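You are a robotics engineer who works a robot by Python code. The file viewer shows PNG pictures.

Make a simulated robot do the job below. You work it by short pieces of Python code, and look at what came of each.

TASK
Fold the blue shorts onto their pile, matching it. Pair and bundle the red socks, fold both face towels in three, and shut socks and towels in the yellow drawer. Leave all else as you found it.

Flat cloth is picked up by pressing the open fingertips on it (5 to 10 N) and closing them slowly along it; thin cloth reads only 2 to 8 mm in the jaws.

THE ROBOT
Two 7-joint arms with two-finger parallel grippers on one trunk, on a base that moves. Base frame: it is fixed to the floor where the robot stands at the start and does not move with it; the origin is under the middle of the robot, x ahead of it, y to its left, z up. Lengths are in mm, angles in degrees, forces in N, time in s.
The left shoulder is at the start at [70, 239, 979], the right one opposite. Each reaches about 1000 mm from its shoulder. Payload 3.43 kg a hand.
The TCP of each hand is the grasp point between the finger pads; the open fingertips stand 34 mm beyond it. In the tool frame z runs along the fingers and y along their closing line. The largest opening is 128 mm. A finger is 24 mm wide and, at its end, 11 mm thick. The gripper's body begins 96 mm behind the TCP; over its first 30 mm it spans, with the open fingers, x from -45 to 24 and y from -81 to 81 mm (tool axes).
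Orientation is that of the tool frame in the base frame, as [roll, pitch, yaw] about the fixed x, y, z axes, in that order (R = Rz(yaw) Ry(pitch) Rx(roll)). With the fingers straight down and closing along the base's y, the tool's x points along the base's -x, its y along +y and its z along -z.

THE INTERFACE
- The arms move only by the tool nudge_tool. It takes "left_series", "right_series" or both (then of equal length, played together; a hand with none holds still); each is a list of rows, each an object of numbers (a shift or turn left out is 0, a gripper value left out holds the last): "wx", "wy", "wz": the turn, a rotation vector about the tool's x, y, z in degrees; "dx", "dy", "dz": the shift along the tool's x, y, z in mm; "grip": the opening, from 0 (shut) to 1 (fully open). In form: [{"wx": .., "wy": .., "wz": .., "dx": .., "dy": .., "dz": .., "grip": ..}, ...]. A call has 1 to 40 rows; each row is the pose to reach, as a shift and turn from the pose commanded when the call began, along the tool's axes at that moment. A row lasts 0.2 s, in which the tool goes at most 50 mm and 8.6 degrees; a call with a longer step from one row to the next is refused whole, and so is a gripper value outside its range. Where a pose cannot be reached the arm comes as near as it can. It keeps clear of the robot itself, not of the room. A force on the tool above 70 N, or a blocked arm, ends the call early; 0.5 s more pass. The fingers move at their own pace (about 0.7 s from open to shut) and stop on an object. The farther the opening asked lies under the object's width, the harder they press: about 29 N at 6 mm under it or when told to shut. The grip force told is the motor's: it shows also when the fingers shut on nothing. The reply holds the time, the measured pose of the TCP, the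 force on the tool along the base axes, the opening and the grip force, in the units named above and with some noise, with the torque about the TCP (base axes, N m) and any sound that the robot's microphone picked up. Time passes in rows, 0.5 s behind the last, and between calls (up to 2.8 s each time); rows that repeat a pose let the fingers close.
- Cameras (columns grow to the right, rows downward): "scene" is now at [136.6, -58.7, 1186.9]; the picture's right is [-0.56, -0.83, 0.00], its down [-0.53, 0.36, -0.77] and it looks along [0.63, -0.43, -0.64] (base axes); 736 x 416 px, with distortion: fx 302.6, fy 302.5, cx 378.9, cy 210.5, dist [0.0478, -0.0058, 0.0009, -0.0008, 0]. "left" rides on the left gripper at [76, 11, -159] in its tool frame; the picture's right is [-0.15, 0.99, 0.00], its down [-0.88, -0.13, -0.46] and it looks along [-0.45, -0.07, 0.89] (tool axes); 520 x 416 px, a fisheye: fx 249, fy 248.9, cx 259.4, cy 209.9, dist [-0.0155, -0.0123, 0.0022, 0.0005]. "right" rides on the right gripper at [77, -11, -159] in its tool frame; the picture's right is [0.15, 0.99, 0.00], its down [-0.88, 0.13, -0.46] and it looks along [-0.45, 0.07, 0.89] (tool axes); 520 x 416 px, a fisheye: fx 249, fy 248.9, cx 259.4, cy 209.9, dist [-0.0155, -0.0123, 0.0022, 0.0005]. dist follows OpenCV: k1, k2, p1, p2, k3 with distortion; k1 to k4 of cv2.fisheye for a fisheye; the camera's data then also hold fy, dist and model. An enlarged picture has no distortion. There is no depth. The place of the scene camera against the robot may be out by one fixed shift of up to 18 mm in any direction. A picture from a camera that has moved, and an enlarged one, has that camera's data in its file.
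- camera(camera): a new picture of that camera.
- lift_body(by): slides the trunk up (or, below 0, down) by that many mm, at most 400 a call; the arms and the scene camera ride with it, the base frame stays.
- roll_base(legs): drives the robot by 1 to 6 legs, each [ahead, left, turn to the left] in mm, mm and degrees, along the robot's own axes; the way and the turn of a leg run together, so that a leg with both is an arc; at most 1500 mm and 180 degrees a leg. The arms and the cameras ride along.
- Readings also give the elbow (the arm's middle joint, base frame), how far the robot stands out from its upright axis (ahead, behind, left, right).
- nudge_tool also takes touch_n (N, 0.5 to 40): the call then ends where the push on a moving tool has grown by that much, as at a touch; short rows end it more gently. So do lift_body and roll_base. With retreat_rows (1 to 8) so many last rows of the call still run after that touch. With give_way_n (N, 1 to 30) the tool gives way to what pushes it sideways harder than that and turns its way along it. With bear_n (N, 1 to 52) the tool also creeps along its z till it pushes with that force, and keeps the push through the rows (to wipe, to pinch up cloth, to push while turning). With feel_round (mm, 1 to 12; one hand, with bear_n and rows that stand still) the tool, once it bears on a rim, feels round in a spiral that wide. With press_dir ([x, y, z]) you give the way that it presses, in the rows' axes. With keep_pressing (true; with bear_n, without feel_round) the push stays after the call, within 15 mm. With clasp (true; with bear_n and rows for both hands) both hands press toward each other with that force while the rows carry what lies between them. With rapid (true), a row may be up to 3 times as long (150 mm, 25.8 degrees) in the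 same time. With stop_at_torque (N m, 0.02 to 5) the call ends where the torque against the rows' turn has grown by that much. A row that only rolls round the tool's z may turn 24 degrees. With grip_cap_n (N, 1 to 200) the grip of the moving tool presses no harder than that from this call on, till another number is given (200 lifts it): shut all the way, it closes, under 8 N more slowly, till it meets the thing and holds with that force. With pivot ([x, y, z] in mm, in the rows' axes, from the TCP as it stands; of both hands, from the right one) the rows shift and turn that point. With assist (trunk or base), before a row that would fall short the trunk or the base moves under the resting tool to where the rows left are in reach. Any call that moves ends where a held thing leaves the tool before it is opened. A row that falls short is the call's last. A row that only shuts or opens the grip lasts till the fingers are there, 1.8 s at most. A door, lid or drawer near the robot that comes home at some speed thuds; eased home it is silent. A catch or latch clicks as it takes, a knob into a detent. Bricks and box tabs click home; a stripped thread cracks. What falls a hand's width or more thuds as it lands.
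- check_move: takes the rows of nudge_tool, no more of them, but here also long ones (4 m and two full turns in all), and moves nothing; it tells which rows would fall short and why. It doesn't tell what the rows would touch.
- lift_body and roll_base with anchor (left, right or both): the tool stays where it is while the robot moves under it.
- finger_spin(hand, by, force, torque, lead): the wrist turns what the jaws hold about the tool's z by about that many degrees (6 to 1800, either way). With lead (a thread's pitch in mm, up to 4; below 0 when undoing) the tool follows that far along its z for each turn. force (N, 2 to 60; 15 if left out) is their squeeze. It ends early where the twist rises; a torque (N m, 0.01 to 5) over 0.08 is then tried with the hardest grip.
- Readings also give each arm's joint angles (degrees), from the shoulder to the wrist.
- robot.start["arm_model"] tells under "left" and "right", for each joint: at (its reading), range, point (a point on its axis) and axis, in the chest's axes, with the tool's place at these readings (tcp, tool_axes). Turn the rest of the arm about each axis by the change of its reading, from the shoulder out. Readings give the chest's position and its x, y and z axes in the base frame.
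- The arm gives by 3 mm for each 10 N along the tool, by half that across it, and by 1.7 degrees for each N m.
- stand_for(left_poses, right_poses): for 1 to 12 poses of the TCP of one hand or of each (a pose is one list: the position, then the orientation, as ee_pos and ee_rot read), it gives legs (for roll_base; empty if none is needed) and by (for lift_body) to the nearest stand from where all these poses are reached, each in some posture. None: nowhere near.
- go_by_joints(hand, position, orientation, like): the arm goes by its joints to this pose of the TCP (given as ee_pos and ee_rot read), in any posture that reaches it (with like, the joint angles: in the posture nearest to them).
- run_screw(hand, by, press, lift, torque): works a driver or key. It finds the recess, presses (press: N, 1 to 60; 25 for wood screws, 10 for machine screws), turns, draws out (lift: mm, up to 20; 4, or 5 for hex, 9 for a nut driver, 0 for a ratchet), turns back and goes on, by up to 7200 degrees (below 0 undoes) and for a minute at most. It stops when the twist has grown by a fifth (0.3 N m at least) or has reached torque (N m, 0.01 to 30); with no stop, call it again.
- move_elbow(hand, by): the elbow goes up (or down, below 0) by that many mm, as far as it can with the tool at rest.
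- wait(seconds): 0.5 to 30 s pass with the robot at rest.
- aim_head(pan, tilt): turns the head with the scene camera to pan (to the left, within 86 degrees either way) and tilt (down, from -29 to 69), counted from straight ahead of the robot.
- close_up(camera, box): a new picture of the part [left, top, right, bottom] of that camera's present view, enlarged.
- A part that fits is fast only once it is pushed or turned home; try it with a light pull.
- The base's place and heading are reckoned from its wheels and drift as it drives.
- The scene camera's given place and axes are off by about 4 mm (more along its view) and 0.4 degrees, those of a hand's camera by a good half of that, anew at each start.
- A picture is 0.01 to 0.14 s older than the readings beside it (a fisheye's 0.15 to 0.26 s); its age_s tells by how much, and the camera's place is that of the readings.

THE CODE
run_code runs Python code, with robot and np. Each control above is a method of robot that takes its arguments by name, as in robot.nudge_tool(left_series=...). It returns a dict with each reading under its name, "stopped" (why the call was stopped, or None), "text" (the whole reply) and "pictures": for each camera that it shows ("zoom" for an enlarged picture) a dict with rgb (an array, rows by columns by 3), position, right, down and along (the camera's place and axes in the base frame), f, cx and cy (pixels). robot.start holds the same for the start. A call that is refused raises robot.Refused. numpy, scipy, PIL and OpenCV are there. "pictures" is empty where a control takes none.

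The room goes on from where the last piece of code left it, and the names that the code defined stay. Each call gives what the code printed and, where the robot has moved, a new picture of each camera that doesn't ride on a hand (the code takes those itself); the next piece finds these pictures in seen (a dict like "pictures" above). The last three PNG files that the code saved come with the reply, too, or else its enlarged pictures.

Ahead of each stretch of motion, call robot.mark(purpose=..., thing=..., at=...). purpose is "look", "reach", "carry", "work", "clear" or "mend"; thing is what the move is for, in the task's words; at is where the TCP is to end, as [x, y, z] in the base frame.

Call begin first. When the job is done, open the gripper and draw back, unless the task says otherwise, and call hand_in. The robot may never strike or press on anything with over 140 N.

Request:
begin()

```text
The code runs in /workdir/runs/start0.
clock: 0.0
left_ee_pos: [577.8, -36.7, 854.8]
left_ee_rot: [179.9, 0.0, 180.0]
left_wrist_force: [0.0, 0.0, 0.0]
left_moment: [0.0, 0.0, 0.0]
left_gripper_width: 128.1
left_gripper_force: 0.1
left_joint angles: [99.6, 11.1, -85.5, 91.2, 99.4, -96.0, 81.0]
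left_elbow: [490.0, 290.0, 1052.0]
right_ee_pos: [344.4, -392.6, 909.7]
right_ee_rot: [179.9, -0.2, -180.0]
right_wrist_force: [0.0, 0.0, 0.0]
right_moment: [0.0, 0.0, 0.0]
right_gripper_width: 128.1
right_gripper_force: 0.0
right_joint angles: [142.8, 78.9, -113.4, 136.7, -62.4, 102.5, -121.2]
right_elbow: [148.0, -654.0, 1060.0]
trunk travel left (down, up): [-459.0, 481.0]
robot x, y, heading: [3.6, 0.9, 0.0]
stands out: [620.0, 300.0, 350.0, 730.0]
chest position: [3.3, -1.8, 978.5]
chest axes: [[1.0, 0.0, -0.0034], [0.0, 1.0, 0.0018], [0.0034, -0.0018, 1.0]]
head pan, tilt: [-34.4, 39.6]
at 0 s; pictures: scene
```

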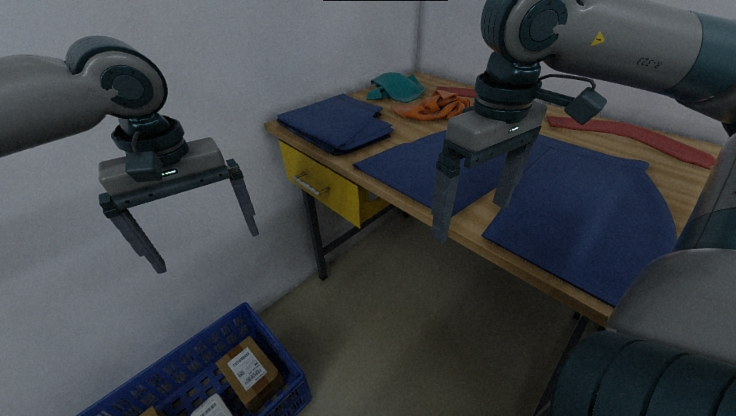

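```python
import pprint
from PIL import Image
print({k:(v if k not in('pictures','arm_model','text') else '...') for k,v in robot.start.items()})
pprint.pprint(robot.start['arm_model'])
p=robot.start['pictures']['scene']
print({k:v for k,v in p.items() if k!='rgb'})
r=robot.camera(camera='left'); Image.fromarray(r['pictures']['left']['rgb']).save('l.png')
r=robot.camera(camera='right'); Image.fromarray(r['pictures']['right']['rgb']).save('r.png')
print({k:v for k,v in r['pictures']['right'].items() if k!='rgb'})
r=robot.close_up(camera='scene',box=[250,50,520,230]); Image.fromarray(r['pictures']['zoom']['rgb']).save('z.png')
print({k:v for k,v in r['pictures']['zoom'].items() if k!='rgb'}, r['pictures']['zoom']['rgb'].shape)
```

```text
{'stopped': None, 'text': '...', 'clock': 0.0, 'left_ee_pos': [577.8, -36.7, 854.8], 'left_ee_rot': [179.9, 0.0, 180.0], 'left_wrist_force': [0.0, 0.0, 0.0], 'left_moment': [0.0, 0.0, 0.0], 'left_gripper_width': 128.1, 'left_gripper_force': 0.1, 'left_joint angles': [99.6, 11.1, -85.5, 91.2, 99.4, -96.0, 81.0], 'left_elbow': [490.0, 290.0, 1052.0], 'right_ee_pos': [344.4, -392.6, 909.7], 'right_ee_rot': [179.9, -0.2, -180.0], 'right_wrist_force': [0.0, 0.0, 0.0], 'right_moment': [0.0, 0.0, 0.0], 'right_gripper_width': 128.1, 'right_gripper_force': 0.0, 'right_joint angles': [142.8, 78.9, -113.4, 136.7, -62.4, 102.5, -121.2], 'right_elbow': [148.0, -654.0, 1060.0], 'trunk travel left (down, up)': [-459.0, 481.0], 'robot x, y, heading': [3.6, 0.9, 0.0], 'stands out': [620.0, 300.0, 350.0, 730.0], 'chest position': [3.3, -1.8, 978.5], 'chest axes': [[1.0, 0.0, -0.0034], [0.0, 1.0, 0.0018], [0.0034, -0.0018, 1.0]], 'head pan, tilt': [-34.4, 39.6], 'pictures': '...', 'arm_model': '...'}
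{'left': {'at': [99.56, 11.09, -85.5, 91.24, 99.41, -96.01, 80.96],
          'axis': [[0.0, -1.0, 0.0018],
                   [-0.1694, 0.0018, 0.9855],
                   [-0.9671, -0.1927, -0.1659],
                   [0.1837, -0.0788, -0.9798],
                   [-0.1547, 0.982, -0.108],
                   [-0.9877, -0.1562, -0.0058],
                   [-0.0063, 0.0024, 1.0]],
          'point': [[66.7, 165.0, 0.3],
                    [66.7, 241.2, 0.2],
                    [191.0, 266.0, 21.5],
                    [486.7, 291.8, 74.9],
                    [535.1, 191.6, 92.0],
                    [570.5, -33.1, 116.7],
                    [570.8, -33.3, 61.7]],
          'range': [[-66.0, 170.0],
                    [-23.0, 147.0],
                    [-147.0, 147.0],
                    [2.0, 144.0],
                    [-164.0, 164.0],
                    [-115.0, 115.0],
                    [-172.0, 172.0]],
          'slides': [False, False, False, False, False, False, False],
          'tcp': [571.9, -33.7, -119.3],
          'tool_axes': [[-1.0, 0.0009, -0.0063],
                        [0.0009, 1.0, -0.0024],
                        [0.0063, -0.0024, -1.0]]},
 'right': {'at': [142.85, 78.9, -113.39, 136.67, -62.4, 102.53, -121.21],
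           'axis': [[0.0, -1.0, 0.0018],
                    [0.7991, -0.0011, -0.6012],
                    [0.1158, -0.981, 0.1556],
                    [-0.4993, 0.078, 0.8629],
                    [0.505, 0.8355, 0.2167],
                    [-0.8553, 0.5182, -0.0047],
                    [0.0038, -0.0027, -1.0]],
           'point': [[66.7, -161.5, 0.9],
                     [66.7, -237.7, 1.0],
                     [81.5, -363.8, 21.0],
                     [144.3, -652.1, 83.4],
                     [221.6, -579.9, 121.6],
                     [337.2, -388.7, 171.2],
                     [337.4, -388.8, 116.2]],
           'range': [[-66.0, 170.0],
                     [-23.0, 147.0],
                     [-147.0, 147.0],
                     [2.0, 144.0],
                     [-164.0, 164.0],
                     [-115.0, 115.0],
                     [-172.0, 172.0]],
           'slides': [False, False, False, False, False, False, False],
           'tcp': [338.1, -389.3, -64.8],
           'tool_axes': [[-1.0, -0.0001, -0.0038],
                         [-0.0001, 1.0, -0.0027],
                         [0.0038, -0.0027, -1.0]]}}
{'position': array([ 136.6,  -58.7, 1186.9]), 'right': array([-5.650e-01, -8.251e-01,  5.000e-04]), 'down': array([-0.5289,  0.3617, -0.7677]), 'along': array([ 0.6333, -0.434 , -0.6408]), 'f': 302.6, 'cx': 378.9, 'cy': 210.5, 'fy': 302.5, 'dist': array([ 0.0478, -0.0058,  0.0009, -0.0008,  0.    ]), 'model': 'radial', 'age_s': 0.045}
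{'position': array([ 269.3, -404.3, 1068.5]), 'right': array([-1.468e-01,  9.892e-01,  1.000e-04]), 'down': array([0.8816, 0.1307, 0.4535]), 'along': array([ 0.4486,  0.0667, -0.8912]), 'f': 249.0, 'cx': 259.4, 'cy': 209.9, 'fy': 248.9, 'dist': array([-0.0155, -0.0123,  0.0022,  0.0005]), 'model': 'fisheye', 'age_s': 0.211}
{'position': array([ 136.6,  -58.7, 1186.9]), 'right': array([-5.650e-01, -8.251e-01,  5.000e-04]), 'down': array([-0.5289,  0.3617, -0.7677]), 'along': array([ 0.6333, -0.434 , -0.6408]), 'f': 706.2, 'cx': 353.7, 'cy': 370.4, 'age_s': 0.045} (416, 736, 3)
at 0 s; pictures: l.png, r.png, z.png
```

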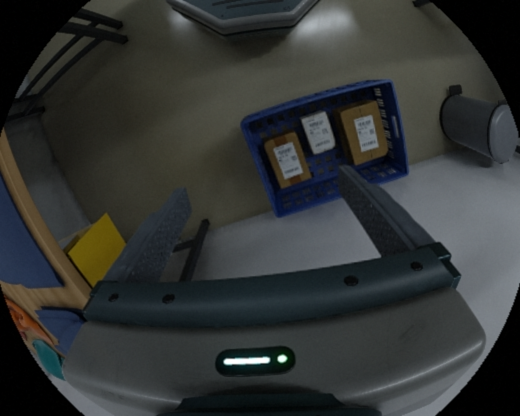

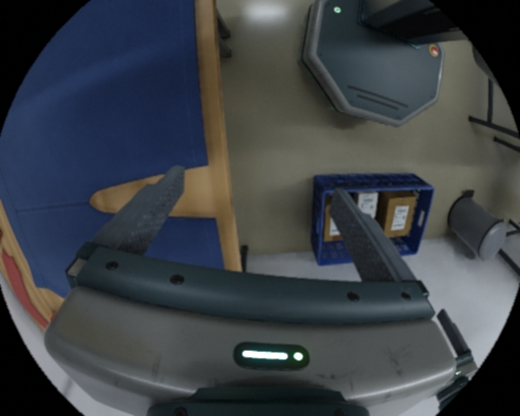

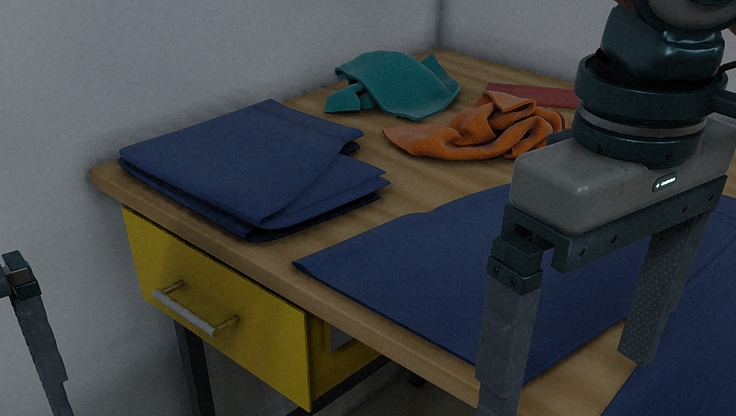

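```python
import cv2, numpy as np
from scipy.spatial.transform import Rotation as Rot
np.set_printoptions(precision=1,suppress=True,linewidth=160)
def ray(p,u,v):
    f=p['f']; fy=p.get('fy',f)
    K=np.array([[f,0,p['cx']],[0,fy,p['cy']],[0,0,1.]])
    pt=np.array([[[u,v]]],float)
    m=p.get('model')
    if m=='fisheye':
        xd,yd=(u-p['cx'])/f,(v-p['cy'])/fy
        td=np.hypot(xd,yd); th=td; k=p['dist']
        for _ in range(20):
            th=th-(th*(1+k[0]*th**2+k[1]*th**4+k[2]*th**6+k[3]*th**8)-td)/(1+3*k[0]*th**2+5*k[1]*th**4+7*k[2]*th**6+9*k[3]*th**8)
        s=np.sin(th)/td if td>1e-9 else 1
        c=np.array([xd*s,yd*s,np.cos(th)])
    elif m=='radial':
        x,y=cv2.undistortPoints(pt,K,np.array(p['dist'],float))[0,0]; c=np.array([x,y,1])
    else:
        c=np.array([(u-p['cx'])/f,(v-p['cy'])/fy,1])
    d=c[0]*np.array(p['right'])+c[1]*np.array(p['down'])+c[2]*np.array(p['along'])
    return d/np.linalg.norm(d)
def onz(p,u,v,z):
    d=ray(p,u,v); o=np.array(p['position'],float); return o+d*(z-o[2])/d[2]
def proj(p,P):
    P=np.atleast_2d(np.array(P,float))-np.array(p['position'])
    c=np.stack([P@np.array(p['right']),P@np.array(p['down']),P@np.array(p['along'])],-1)
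    f=p['f']; fy=p.get('fy',f); m=p.get('model')
    if m=='fisheye':
        r=np.hypot(c[:,0],c[:,1])+1e-9; th=np.arctan2(r,c[:,2]); k=p['dist']
        td=th*(1+k[0]*th**2+k[1]*th**4+k[2]*th**6+k[3]*th**8)
        x=c[:,0]/r*td; y=c[:,1]/r*td
    else:
        zz=np.where(c[:,2]>1,c[:,2],np.nan)
        x=c[:,0]/zz; y=c[:,1]/zz
        if m=='radial':
            k1,k2,p1,p2,k3=p['dist']; r2=x*x+y*y; g=1+k1*r2+k2*r2**2+k3*r2**3
            g=np.where(r2>4,np.nan,g)
            x,y=x*g+2*p1*x*y+p2*(r2+2*x*x), y*g+p1*(r2+2*y*y)+2*p2*x*y
    return np.stack([x*f+p['cx'],y*fy+p['cy']],-1)
def tri(obs):
    A=np.zeros((3,3));b=np.zeros(3)
    for p,u,v in obs:
        d=ray(p,u,v);M=np.eye(3)-np.outer(d,d);A+=M;b+=M@np.array(p['position'])
    X=np.linalg.solve(A,b)
    return X,[round(float(np.linalg.norm(np.cross(X-np.array(p['position']),ray(p,u,v)))),1) for p,u,v in obs]
def save(p,name,s=1,gain=1.0):
    a=p['rgb'] if isinstance(p,dict) else p
    if gain!=1: a=(255*(np.clip(a/255.,0,1))**(1/gain)).astype(np.uint8)
    if s!=1: a=cv2.resize(a,None,fx=s,fy=s,interpolation=cv2.INTER_CUBIC)
    Image.fromarray(a).save(name)
def cam(c): return robot.camera(camera=c)['pictures'][c]
def zoom(c,box): return robot.close_up(camera=c,box=[float(b) for b in box])['pictures']['zoom']
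S0=robot.start['pictures']['scene']; R0=cam('right'); L0=cam('left'); Z0=r['pictures']['zoom']
robot.mark(purpose='look',thing='table with the shorts, socks and towels',at=robot.start['right_ee_pos'])
r=robot.aim_head(pan=-80,tilt=40); print(r['text'])
```

```text
clock: 1.5
left_ee_pos: [577.9, -37.0, 854.9]
left_ee_rot: [179.9, -0.1, 179.9]
left_wrist_force: [0.1, 0.1, -0.1]
left_moment: [-0.01, 0.02, -0.01]
left_gripper_width: 128.1
left_gripper_force: 0.1
left_joint angles: [99.6, 11.0, -85.5, 91.1, 99.5, -96.1, 80.9]
left_elbow: [490.0, 289.0, 1052.0]
right_ee_pos: [344.5, -393.0, 909.5]
right_ee_rot: [179.9, -0.2, -180.0]
right_wrist_force: [-0.2, 0.3, 0.3]
right_moment: [-0.06, -0.03, 0.0]
right_gripper_width: 128.1
right_gripper_force: 0.1
right_joint angles: [142.8, 78.9, -113.4, 136.6, -62.4, 102.6, -121.3]
right_elbow: [148.0, -654.0, 1060.0]
trunk travel left (down, up): [-459.0, 481.0]
robot x, y, heading: [3.6, 0.9, 0.0]
stands out: [620.0, 300.0, 350.0, 730.0]
chest position: [3.3, -1.8, 978.5]
chest axes: [[1.0, 0.0, -0.0034], [0.0, 1.0, 0.0018], [0.0034, -0.0018, 1.0]]
head pan, tilt: [-79.9, 40.1]
at 2 s; pictures: scene
```

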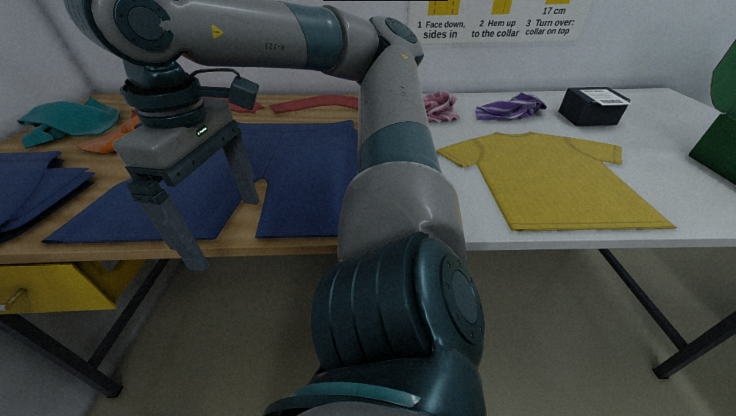

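```python
S1=seen['scene']
print({k:v for k,v in S1.items() if k!='rgb'})
Z1=zoom('scene',[390,0,630,135]); save(Z1,'a.png',gain=1.3)
Z2=zoom('scene',[0,70,230,260]); save(Z2,'b.png',gain=1.3)
Z3=zoom('scene',[190,70,470,260]); save(Z3,'c.png',gain=1.3)
```

```text
{'position': array([  71.5, -100.3, 1186.3]), 'right': array([-1. , -0.2,  0. ]), 'down': array([-0.1,  0.6, -0.8]), 'along': array([ 0.1, -0.8, -0.6]), 'f': 302.6, 'cx': 378.9, 'cy': 210.5, 'fy': 302.5, 'dist': array([ 0., -0.,  0., -0.,  0.]), 'model': 'radial', 'age_s': 0.042}
at 2 s; pictures: a.png, b.png, c.png
```

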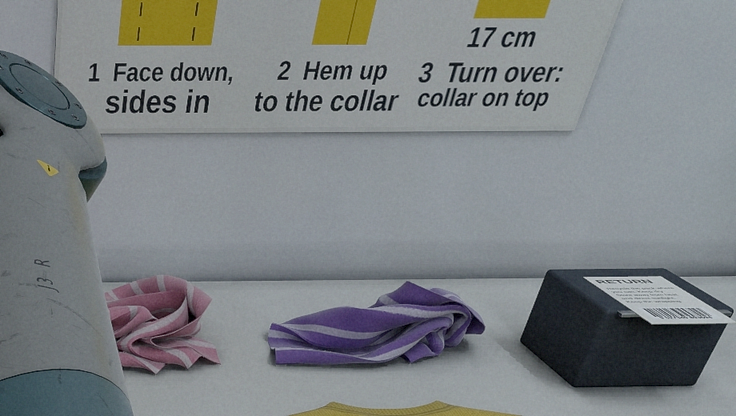

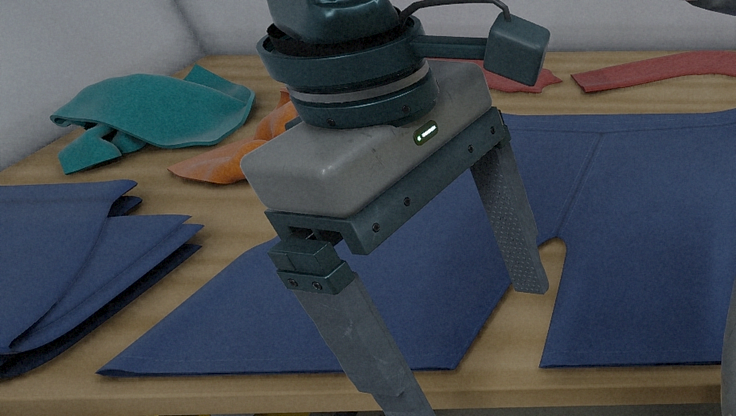

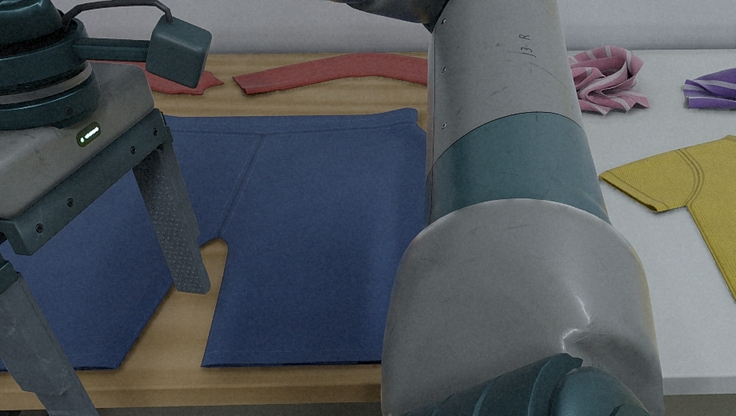

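```python
np.set_printoptions(precision=3,suppress=True,linewidth=160)
print(tri([(S0,482,235),(S1,256,237),(R0,208,165)]))
print(tri([(S0,482,235),(Z2,540,366),(Z3,201,365),(R0,208,165)]))
print(tri([(Z0,292,263),(Z2,97,372)]))
print(tri([(Z3,221,238),(R0,90,201)]))
print(tri([(Z2,455,370),(R0,216,217)]))
def ortho(p,x0,x1,y0,y1,z,s=1.0):
    # picture as seen from robot facing -y: right = -x, up = -y
    W=int((x1-x0)*s);H=int((y1-y0)*s)
    X,Y=np.meshgrid(x1-(np.arange(W)+.5)/s,y0+(np.arange(H)+.5)/s)
    uv=proj(p,np.stack([X.ravel(),Y.ravel(),np.full(X.size,z)],-1)).reshape(H,W,2)
    uv=np.nan_to_num(uv,nan=-10).astype(np.float32)
    return cv2.remap(p['rgb'],uv[...,0],uv[...,1],cv2.INTER_CUBIC)
save(R0,'a.png',2,1.3)
save(L0,'b.png',2,1.3)
```

```text
(array([ 363.738, -452.68 ,  783.923]), [2.2, 0.9, 2.1])
(array([ 364.1  , -452.004,  784.851]), [1.7, 0.5, 1.2, 2.9])
(array([ 747.075, -392.322,  767.91 ]), [0.3, 0.3])
(array([ 441.447, -644.134,  776.32 ]), [2.1, 2.1])
(array([ 433.294, -437.91 ,  781.987]), [0.8, 0.8])
at 2 s; pictures: a.png, b.png
```

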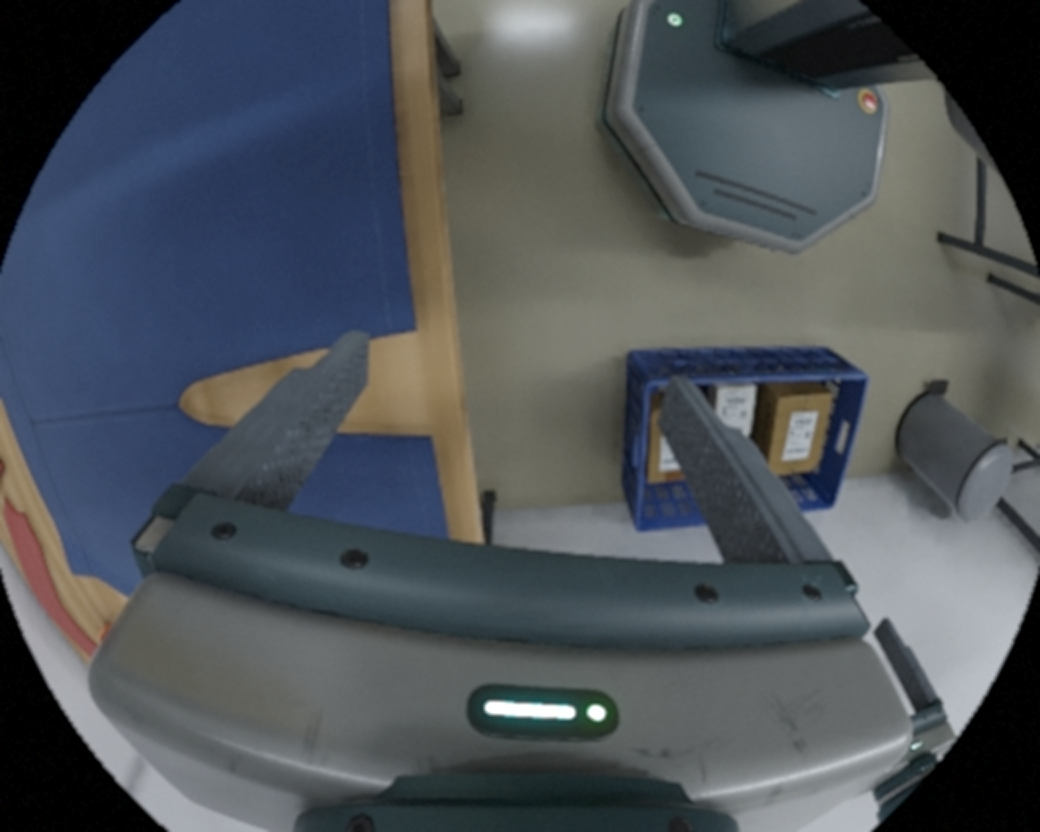

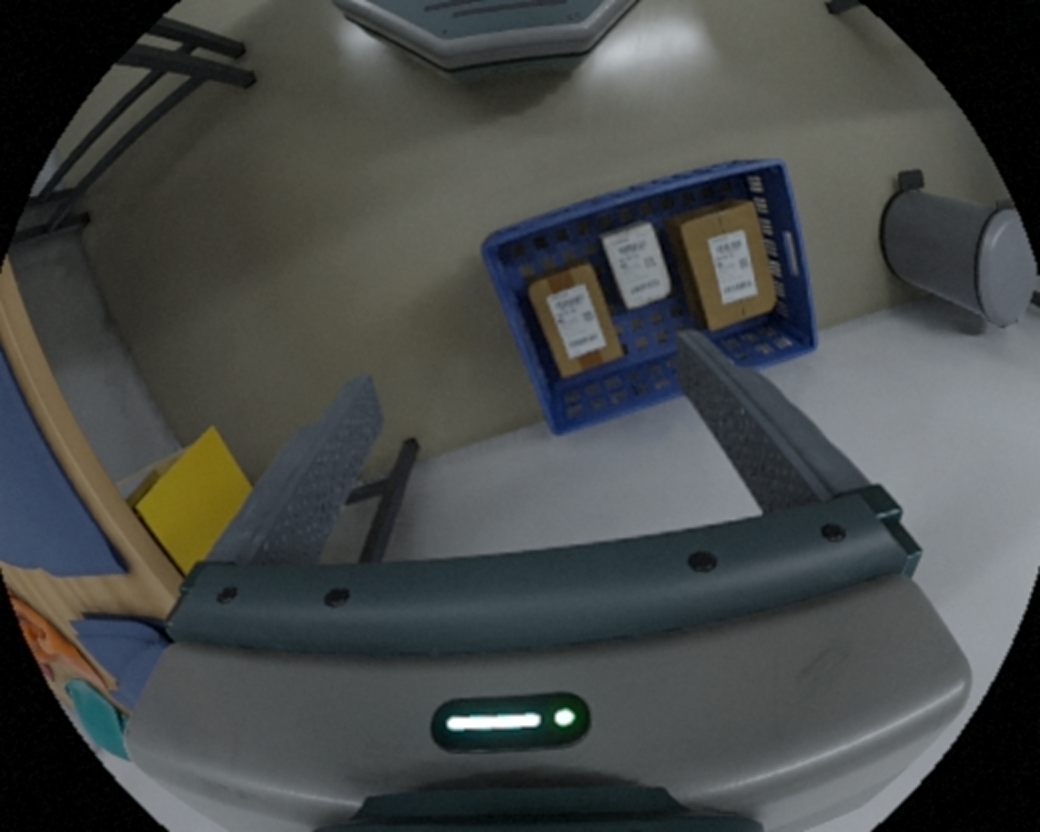

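```python
def grid(img,x0,x1,y0,y1,s=1.0,step=100):
    img=img.copy()
    for x in range(int(np.ceil(x0/step))*step,int(x1)+1,step):
        u=int((x1-x)*s); cv2.line(img,(u,0),(u,img.shape[0]),(255,255,255),1); cv2.putText(img,str(x),(u+2,12),0,0.4,(255,255,0),1)
    for y in range(int(np.ceil(y0/step))*step,int(y1)+1,step):
        v=int((y-y0)*s); cv2.line(img,(0,v),(img.shape[1],v),(255,255,255),1); cv2.putText(img,str(y),(2,v-2),0,0.4,(255,255,0),1)
    return img
b=(-300,1300,-1300,-200)
save(grid(ortho(S0,*b,780,0.65),*b,0.65),'a.png',gain=1.4)
save(grid(ortho(S1,*b,780,0.65),*b,0.65),'b.png',gain=1.4)
for n,(p,u,v,z) in dict(wall1=(L0,207,230,0),wall2=(L0,275,213,0),wall3=(L0,415,165,0),wall4=(R0,250,254,0),wall5=(R0,440,238,0),wallS=(S0,275,303,0),leg=(S0,323,279,0),legL=(L0,207,220,0),leg2=(L0,124,38,0),leg3=(L0,119,25,0),leg4=(R0,229,53,0),tcorner=(S0,264,124,780),tfar=(S0,417,72,780)).items(): print(n,onz(p,u,v,z))
print('crate',tri([(L0,242,122),(R0,314,176)]),tri([(L0,391,81),(R0,433,187)]),tri([(L0,277,216),(R0,319,264),(S0,246,303)]),tri([(L0,408,175),(R0,418,253)]))
print('base',[onz(R0,u,v,100) for u,v in [(303,60),(340,111),(400,125),(437,100)]])
```

```text
wall1 [1086.979 -369.509   -0.   ]
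wall2 [1042.137  -32.32     0.   ]
wall3 [883.382 686.95    0.   ]
wall4 [1076.987 -335.237    0.   ]
wall5 [837.637 865.395   0.   ]
wallS [1040.93  -119.158    0.   ]
leg [1037.833 -351.611    0.   ]
legL [1032.481 -355.454    0.   ]
leg2 [ 101.705 -558.437    0.   ]
leg3 [  21.835 -577.316   -0.   ]
leg4 [ 108.361 -554.508    0.   ]
tcorner [1092.751 -276.29   780.   ]
tfar [ 1253.969 -1034.758   780.   ]
crate (array([ 602.639, -107.245,    7.452]), [8.7, 8.7]) (array([484.673, 460.637, 160.022]), [0.9, 0.9]) (array([952.516, -23.497, 192.25 ]), [1.7, 3.5, 2.9]) (array([848.116, 525.945, 186.824]), [5.7, 5.7])
base [array([ 107.981, -262.591,  100.   ]), array([277.52 , -81.842, 100.   ]), array([262.036, 206.88 , 100.   ]), array([ 81.298, 387.008, 100.   ])]
at 2 s; pictures: a.png, b.png
```

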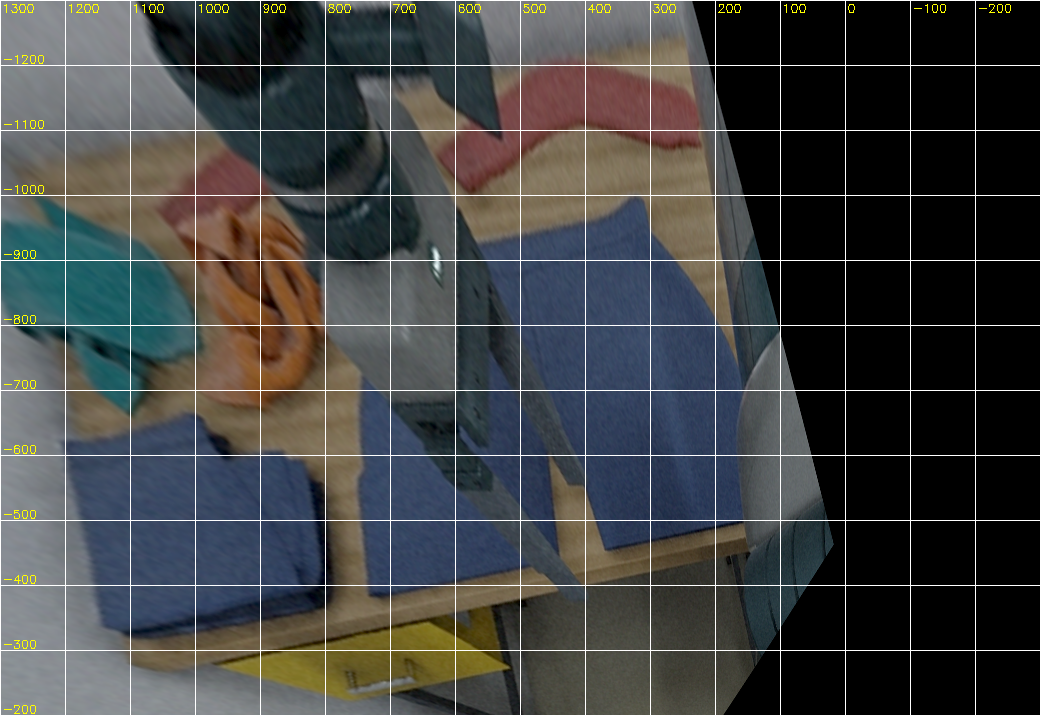

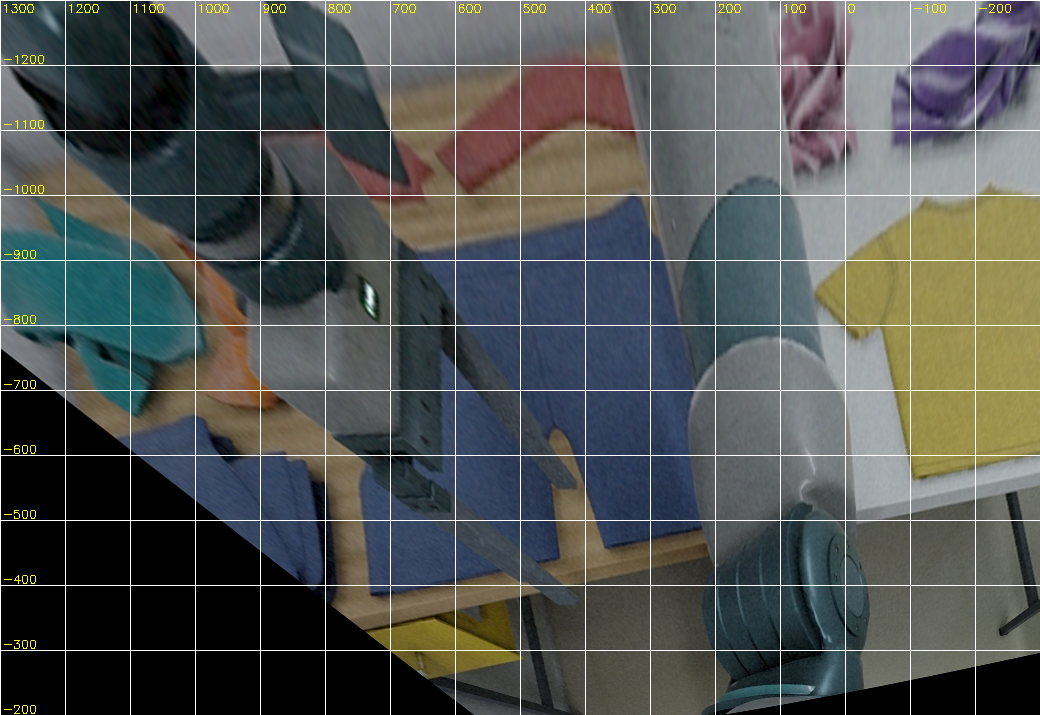

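```python
import time
np.set_printoptions(precision=1,suppress=True,linewidth=160)
e=[onz(S0,u,v,780) for u,v in [(264,124),(400,193),(480,241),(600,308)]]+[onz(S1,u,v,780) for u,v in [(5,254),(300,249),(500,242),(700,239)]]
e=np.array(e); print(e); pf=np.polyfit(e[:,0],e[:,1],1); print(np.degrees(np.arctan(pf[0])),pf)
TH=np.radians(-78.4); O=np.array([1093.,-276,0])
RT=Rot.from_euler('z',TH).as_matrix()   # table frame: x into the table, y left
def T(P): return (np.array(P,float)-O)@RT
def B(p): return np.array(p,float)@RT.T+O
print('base',tri([(R0,340,111),(L0,223,34)]),tri([(R0,400,125),(L0,292,27)]))
for z in (150,190): print('crate',z,[T(onz(p,u,v,z)) for p,u,v in [(L0,242,122),(R0,314,176),(L0,391,81),(R0,433,187),(L0,277,216),(S0,246,303),(S0,308,378)]])
print('walls',[T(onz(p,u,v,0)) for p,u,v in [(L0,207,230),(L0,415,165),(R0,250,254),(S0,275,303)]])
print('legs',[T(onz(p,u,v,0)) for p,u,v in [(S0,323,279),(L0,124,38),(L0,119,25)]])
print('robot',T([0,0,0]))
Za=zoom('scene',[0,240,160,340]); save(Za,'a.png',gain=1.6)
Zb=zoom('scene',[560,0,736,200]); save(Zb,'b.png',gain=1.4)
```

```text
[[1092.8 -276.3  780. ]
 [ 562.7 -408.4  780. ]
 [ 359.2 -439.8  780. ]
 [ 166.6 -478.2  780. ]
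 [ 755.7 -349.5  780. ]
 [ 275.6 -442.7  780. ]
 [ -80.6 -525.4  780. ]
 [-432.1 -600.2  780. ]]
11.824558089054904 [   0.2 -510.7]
base (array([ 277.2, -109.6,  182.6]), [0.5, 0.5]) (array([278.9, 115.6, 225.3]), [18.9, 18.9])
crate 150 [array([-273.3, -452.3,  150. ]), array([-238.4, -504.4,  150. ]), array([-850.3, -447.4,  150. ]), array([-851.9, -443.1,  150. ]), array([-269.3,  -63.4,  150. ]), array([-270.9,  -48.8,  150. ]), array([-266. , -446.2,  150. ])]
crate 190 [array([-277.6, -455.8,  190. ]), array([-229.7, -518.7,  190. ]), array([-827.8, -451.1,  190. ]), array([-816.6, -460. ,  190. ]), array([-273.7,  -84.9,  190. ]), array([-276. ,  -81.4,  190. ]), array([-271.4, -463.4,  190. ])]
walls [array([ 90.4, -24.7,  -0. ]), array([-985.4,  -11.7,    0. ]), array([ 54.8, -27.6,   0. ]), array([-164.1,  -19.5,    0. ])]
legs [array([ 63. , -69.2,   0. ]), array([   77.3, -1027.8,     0. ]), array([   79.8, -1109.9,    -0. ])]
robot [ -490.1 -1015.2     0. ]
at 2 s; pictures: a.png, b.png
```

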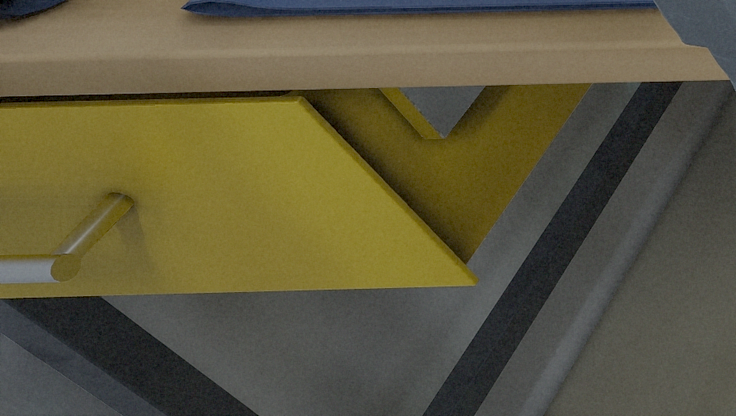

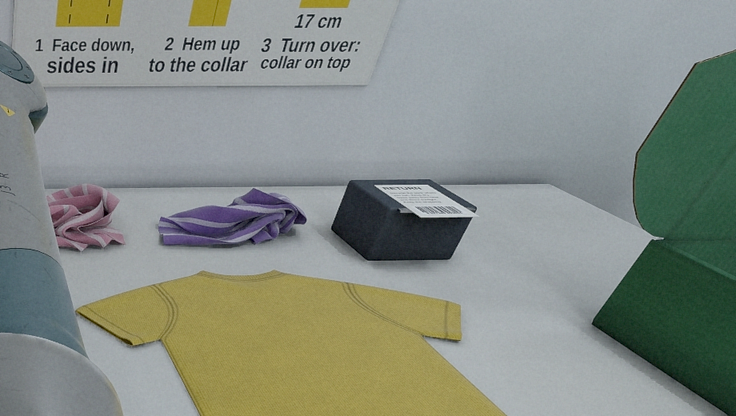

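```python
goal=B([-290,-775,0]); d=(goal-np.array([3.6,0.9,0]))@RT; print(goal,d)
robot.mark(purpose='reach',thing='blue shorts',at=list(B([290,-810,1030])))
r=robot.lift_body(by=180); print(r['stopped'])
r=robot.roll_base(legs=[[0,0,-78.3],[float(d[0]),float(d[1]),0]]); print(r['stopped'])
r=robot.aim_head(pan=14,tilt=50); print(r['text'])
```

```text
[ 275.5 -147.8    0. ] [200.3 236.5   0. ]
None
None
clock: 12.2
left_ee_pos: [381.1, -713.0, 1034.4]
left_ee_rot: [179.9, -0.1, 104.2]
left_wrist_force: [-0.3, 0.4, 0.0]
left_moment: [-0.08, -0.04, 0.0]
left_gripper_width: 128.1
left_gripper_force: 0.0
left_joint angles: [99.5, 11.1, -85.5, 91.2, 99.4, -96.1, 80.9]
left_elbow: [676.0, -547.0, 1232.0]
right_ee_pos: [-21.7, -574.2, 1089.6]
right_ee_rot: [179.9, -0.2, 104.3]
right_wrist_force: [-0.7, 0.4, 0.1]
right_moment: [-0.08, -0.13, -0.01]
right_gripper_width: 128.1
right_gripper_force: 0.3
right_joint angles: [142.9, 79.0, -113.4, 136.7, -62.3, 102.5, -121.2]
right_elbow: [-324.0, -448.0, 1240.0]
trunk travel left (down, up): [-639.0, 301.0]
robot x, y, heading: [276.7, -145.9, -75.8]
stands out: [620.0, 300.0, 350.0, 730.0]
chest position: [272.7, -147.7, 1158.8]
chest axes: [[0.247, -0.969, -0.0034], [0.969, 0.247, 0.0018], [-0.0009, -0.0038, 1.0]]
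head pan, tilt: [14.0, 50.0]
at 12 s; pictures: scene
```

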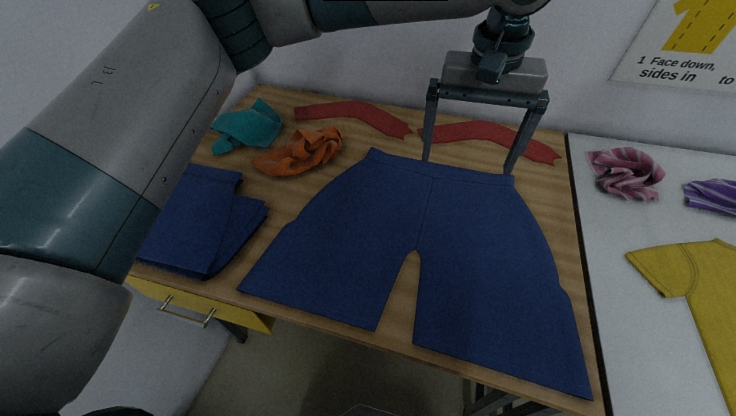

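```python
S2=seen['scene']; L2=cam('left'); R2=cam('right')
def orthoT(p,a0,a1,l0,l1,z,s=1.0,g=True,step=100):
    W=int((l1-l0)*s);H=int((a1-a0)*s)
    Lg,Ag=np.meshgrid(l1-(np.arange(W)+.5)/s,a1-(np.arange(H)+.5)/s)
    uv=proj(p,B(np.stack([Ag.ravel(),Lg.ravel(),np.full(Ag.size,z)],-1))).reshape(H,W,2)
    uv=np.nan_to_num(uv,nan=-10).astype(np.float32)
    img=cv2.remap(p['rgb'],uv[...,0],uv[...,1],cv2.INTER_CUBIC)
    img=(255*(img/255.)**(1/1.35)).astype(np.uint8)
    if g:
        ov=img.copy()
        for l in range(int(np.ceil(l0/step))*step,int(l1)+1,step):
            u=int((l1-l)*s); cv2.line(ov,(u,0),(u,H),(255,255,255),1)
        for a in range(int(np.ceil(a0/step))*step,int(a1)+1,step):
            v=int((a1-a)*s); cv2.line(ov,(0,v),(W,v),(255,255,255),1)
        img=cv2.addWeighted(img,0.7,ov,0.3,0)
        for l in range(int(np.ceil(l0/step))*step,int(l1)+1,step): cv2.putText(img,str(l),(int((l1-l)*s)+2,12),0,0.4,(255,255,0),1)
        for a in range(int(np.ceil(a0/step))*step,int(a1)+1,step): cv2.putText(img,str(a),(2,int((a1-a)*s)-2),0,0.4,(255,255,0),1)
    return img
save(orthoT(S2,-100,850,-1200,50,780,0.9),'a.png')
Zp=zoom('scene',[110,150,300,300]); save(Zp,'b.png',1.5,gain=1.7)
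save(L2,'c.png',2,1.3)
```

```text
at 12 s; pictures: a.png, b.png, c.png
```

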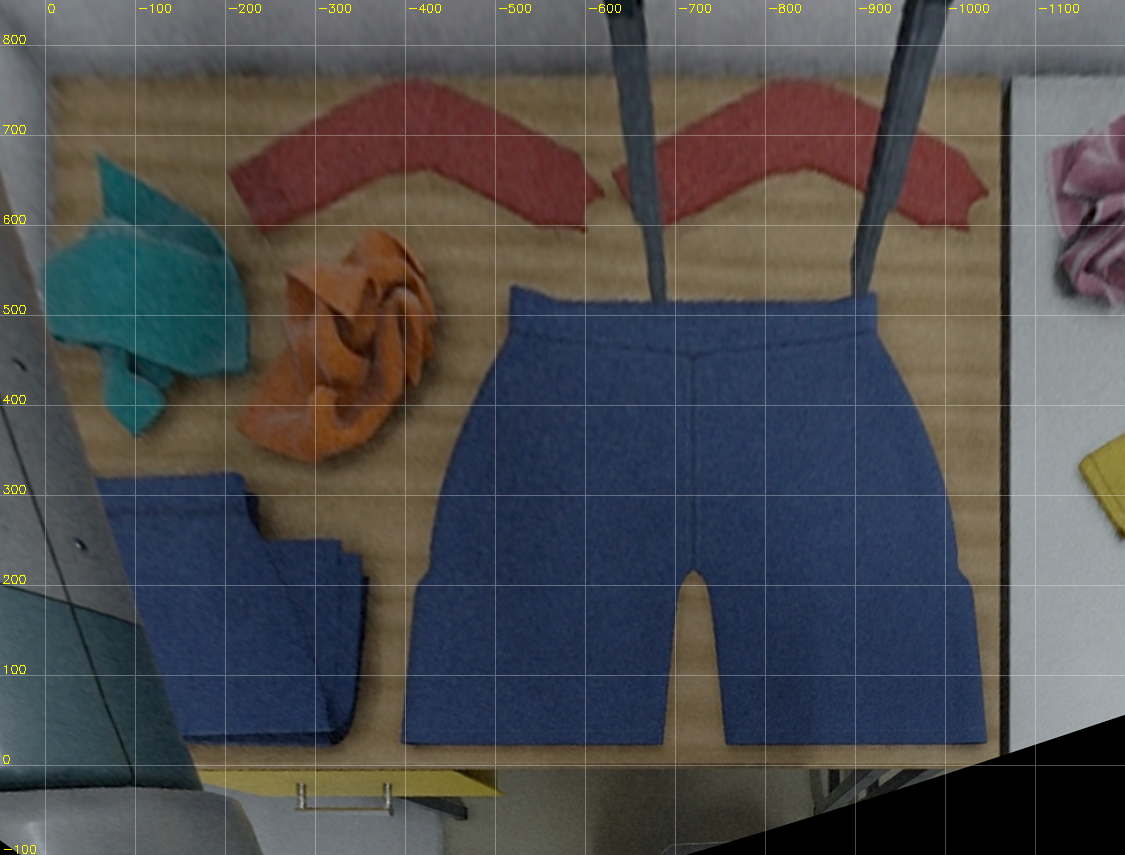

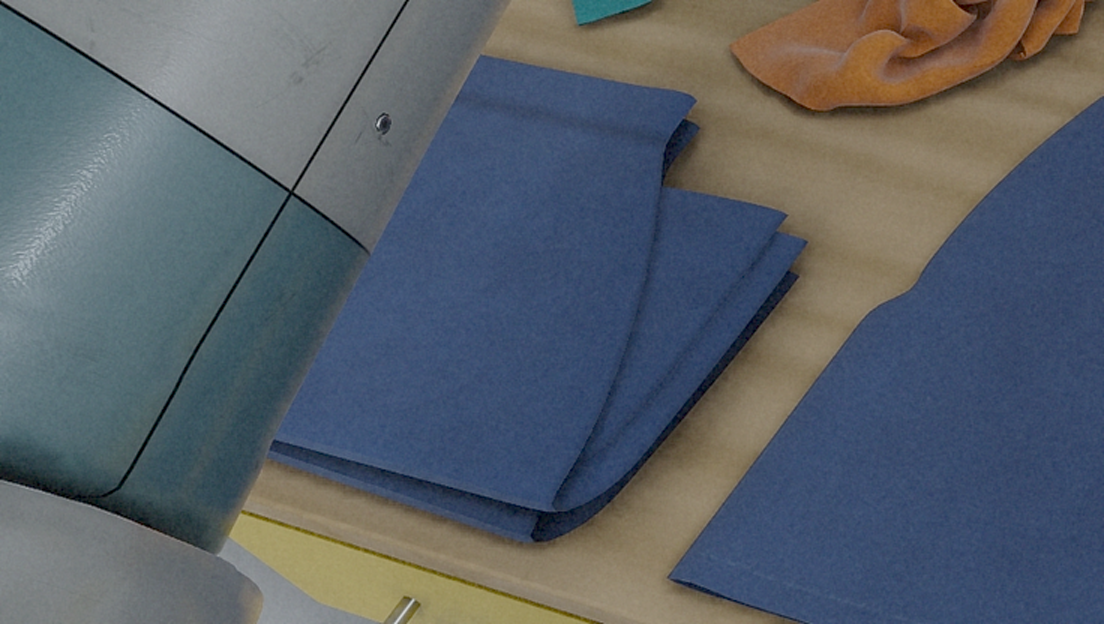

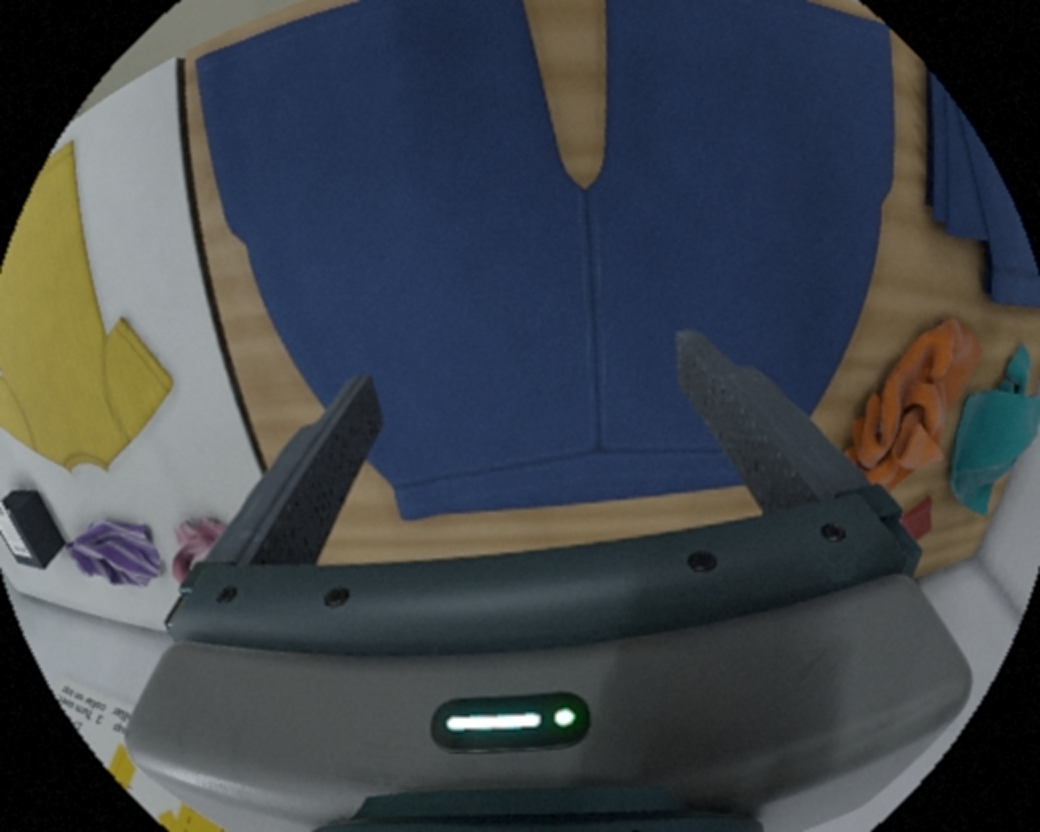

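```python
def trT(obs):
    X,e=tri(obs); return T(X),e
k=1/1.5
print('waistR',trT([(Z0,363,132),(Zp,696*k,100*k)]), trT([(L2,992/2,302/2),(Zp,696*k,100*k)]))
print('foldR',trT([(Z0,262,224),(Zp,553*k,510*k)]))
print('hemR',trT([(Z0,386,172),(Zp,788*k,215*k)]))
print('shorts hem',trT([(Z0,292,263),(Zp,668*k,578*k)]),trT([(L2,888/2,25/2),(Zp,668*k,578*k)]))
print('crotch',trT([(S2,415,250),(L2,585/2,188/2)]))
print('hemR',trT([(S2,593,401),(L2,197/2,62/2)]))
print('waistR',trT([(S2,514,176),(L2,402/2,519/2)]))
for z in (795,805,815): print(z,[T(onz(Z0,u,v,z)) for u,v in [(119,151),(272,99),(363,132),(262,224),(386,172)]])
save(orthoT(Z0,-50,450,-500,50,805,1.8,step=50),'a.png')
save(orthoT(Zp,-50,450,-500,50,805,1.8,step=50),'b.png')
Zq=zoom('scene',[160,235,260,295]); save(Zq,'c.png',1.5,gain=1.9)
```

```text
waistR (array([ 283.2, -254.6,  821.4]), [6.2, 6.2]) (array([ 300.2, -244.6,  813. ]), [6.8, 6.8])
foldR (array([  24.6, -344.6,  816.5]), [3.5, 3.5])
hemR (array([ 220.7, -352.2,  815.2]), [5.7, 5.7])
shorts hem (array([  16.2, -402.1,  795.3]), [4.5, 4.5]) (array([  19.2, -404.7,  799.4]), [3.6, 3.6])
crotch (array([ 214. , -722.3,  781.4]), [1.0, 1.0])
hemR (array([   21.5, -1044.3,   793.2]), [4.4, 4.4])
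waistR (array([ 521.4, -929.3,  781.9]), [4.8, 4.8])
795 [array([ 47.4,  -6.5, 795. ]), array([330.5,  -0.8, 795. ]), array([ 331.3, -201.1,  795. ]), array([  48.6, -308.4,  795. ]), array([ 252.8, -316.7,  795. ])]
805 [array([ 35.8, -29.1, 805. ]), array([311.7, -23.5, 805. ]), array([ 312.5, -218.7,  805. ]), array([  37. , -323.3,  805. ]), array([ 236. , -331.4,  805. ])]
815 [array([ 24.3, -51.8, 815. ]), array([292.9, -46.3, 815. ]), array([ 293.7, -236.4,  815. ]), array([  25.5, -338.2,  815. ]), array([ 219.2, -346.1,  815. ])]
at 12 s; pictures: a.png, b.png, c.png
```

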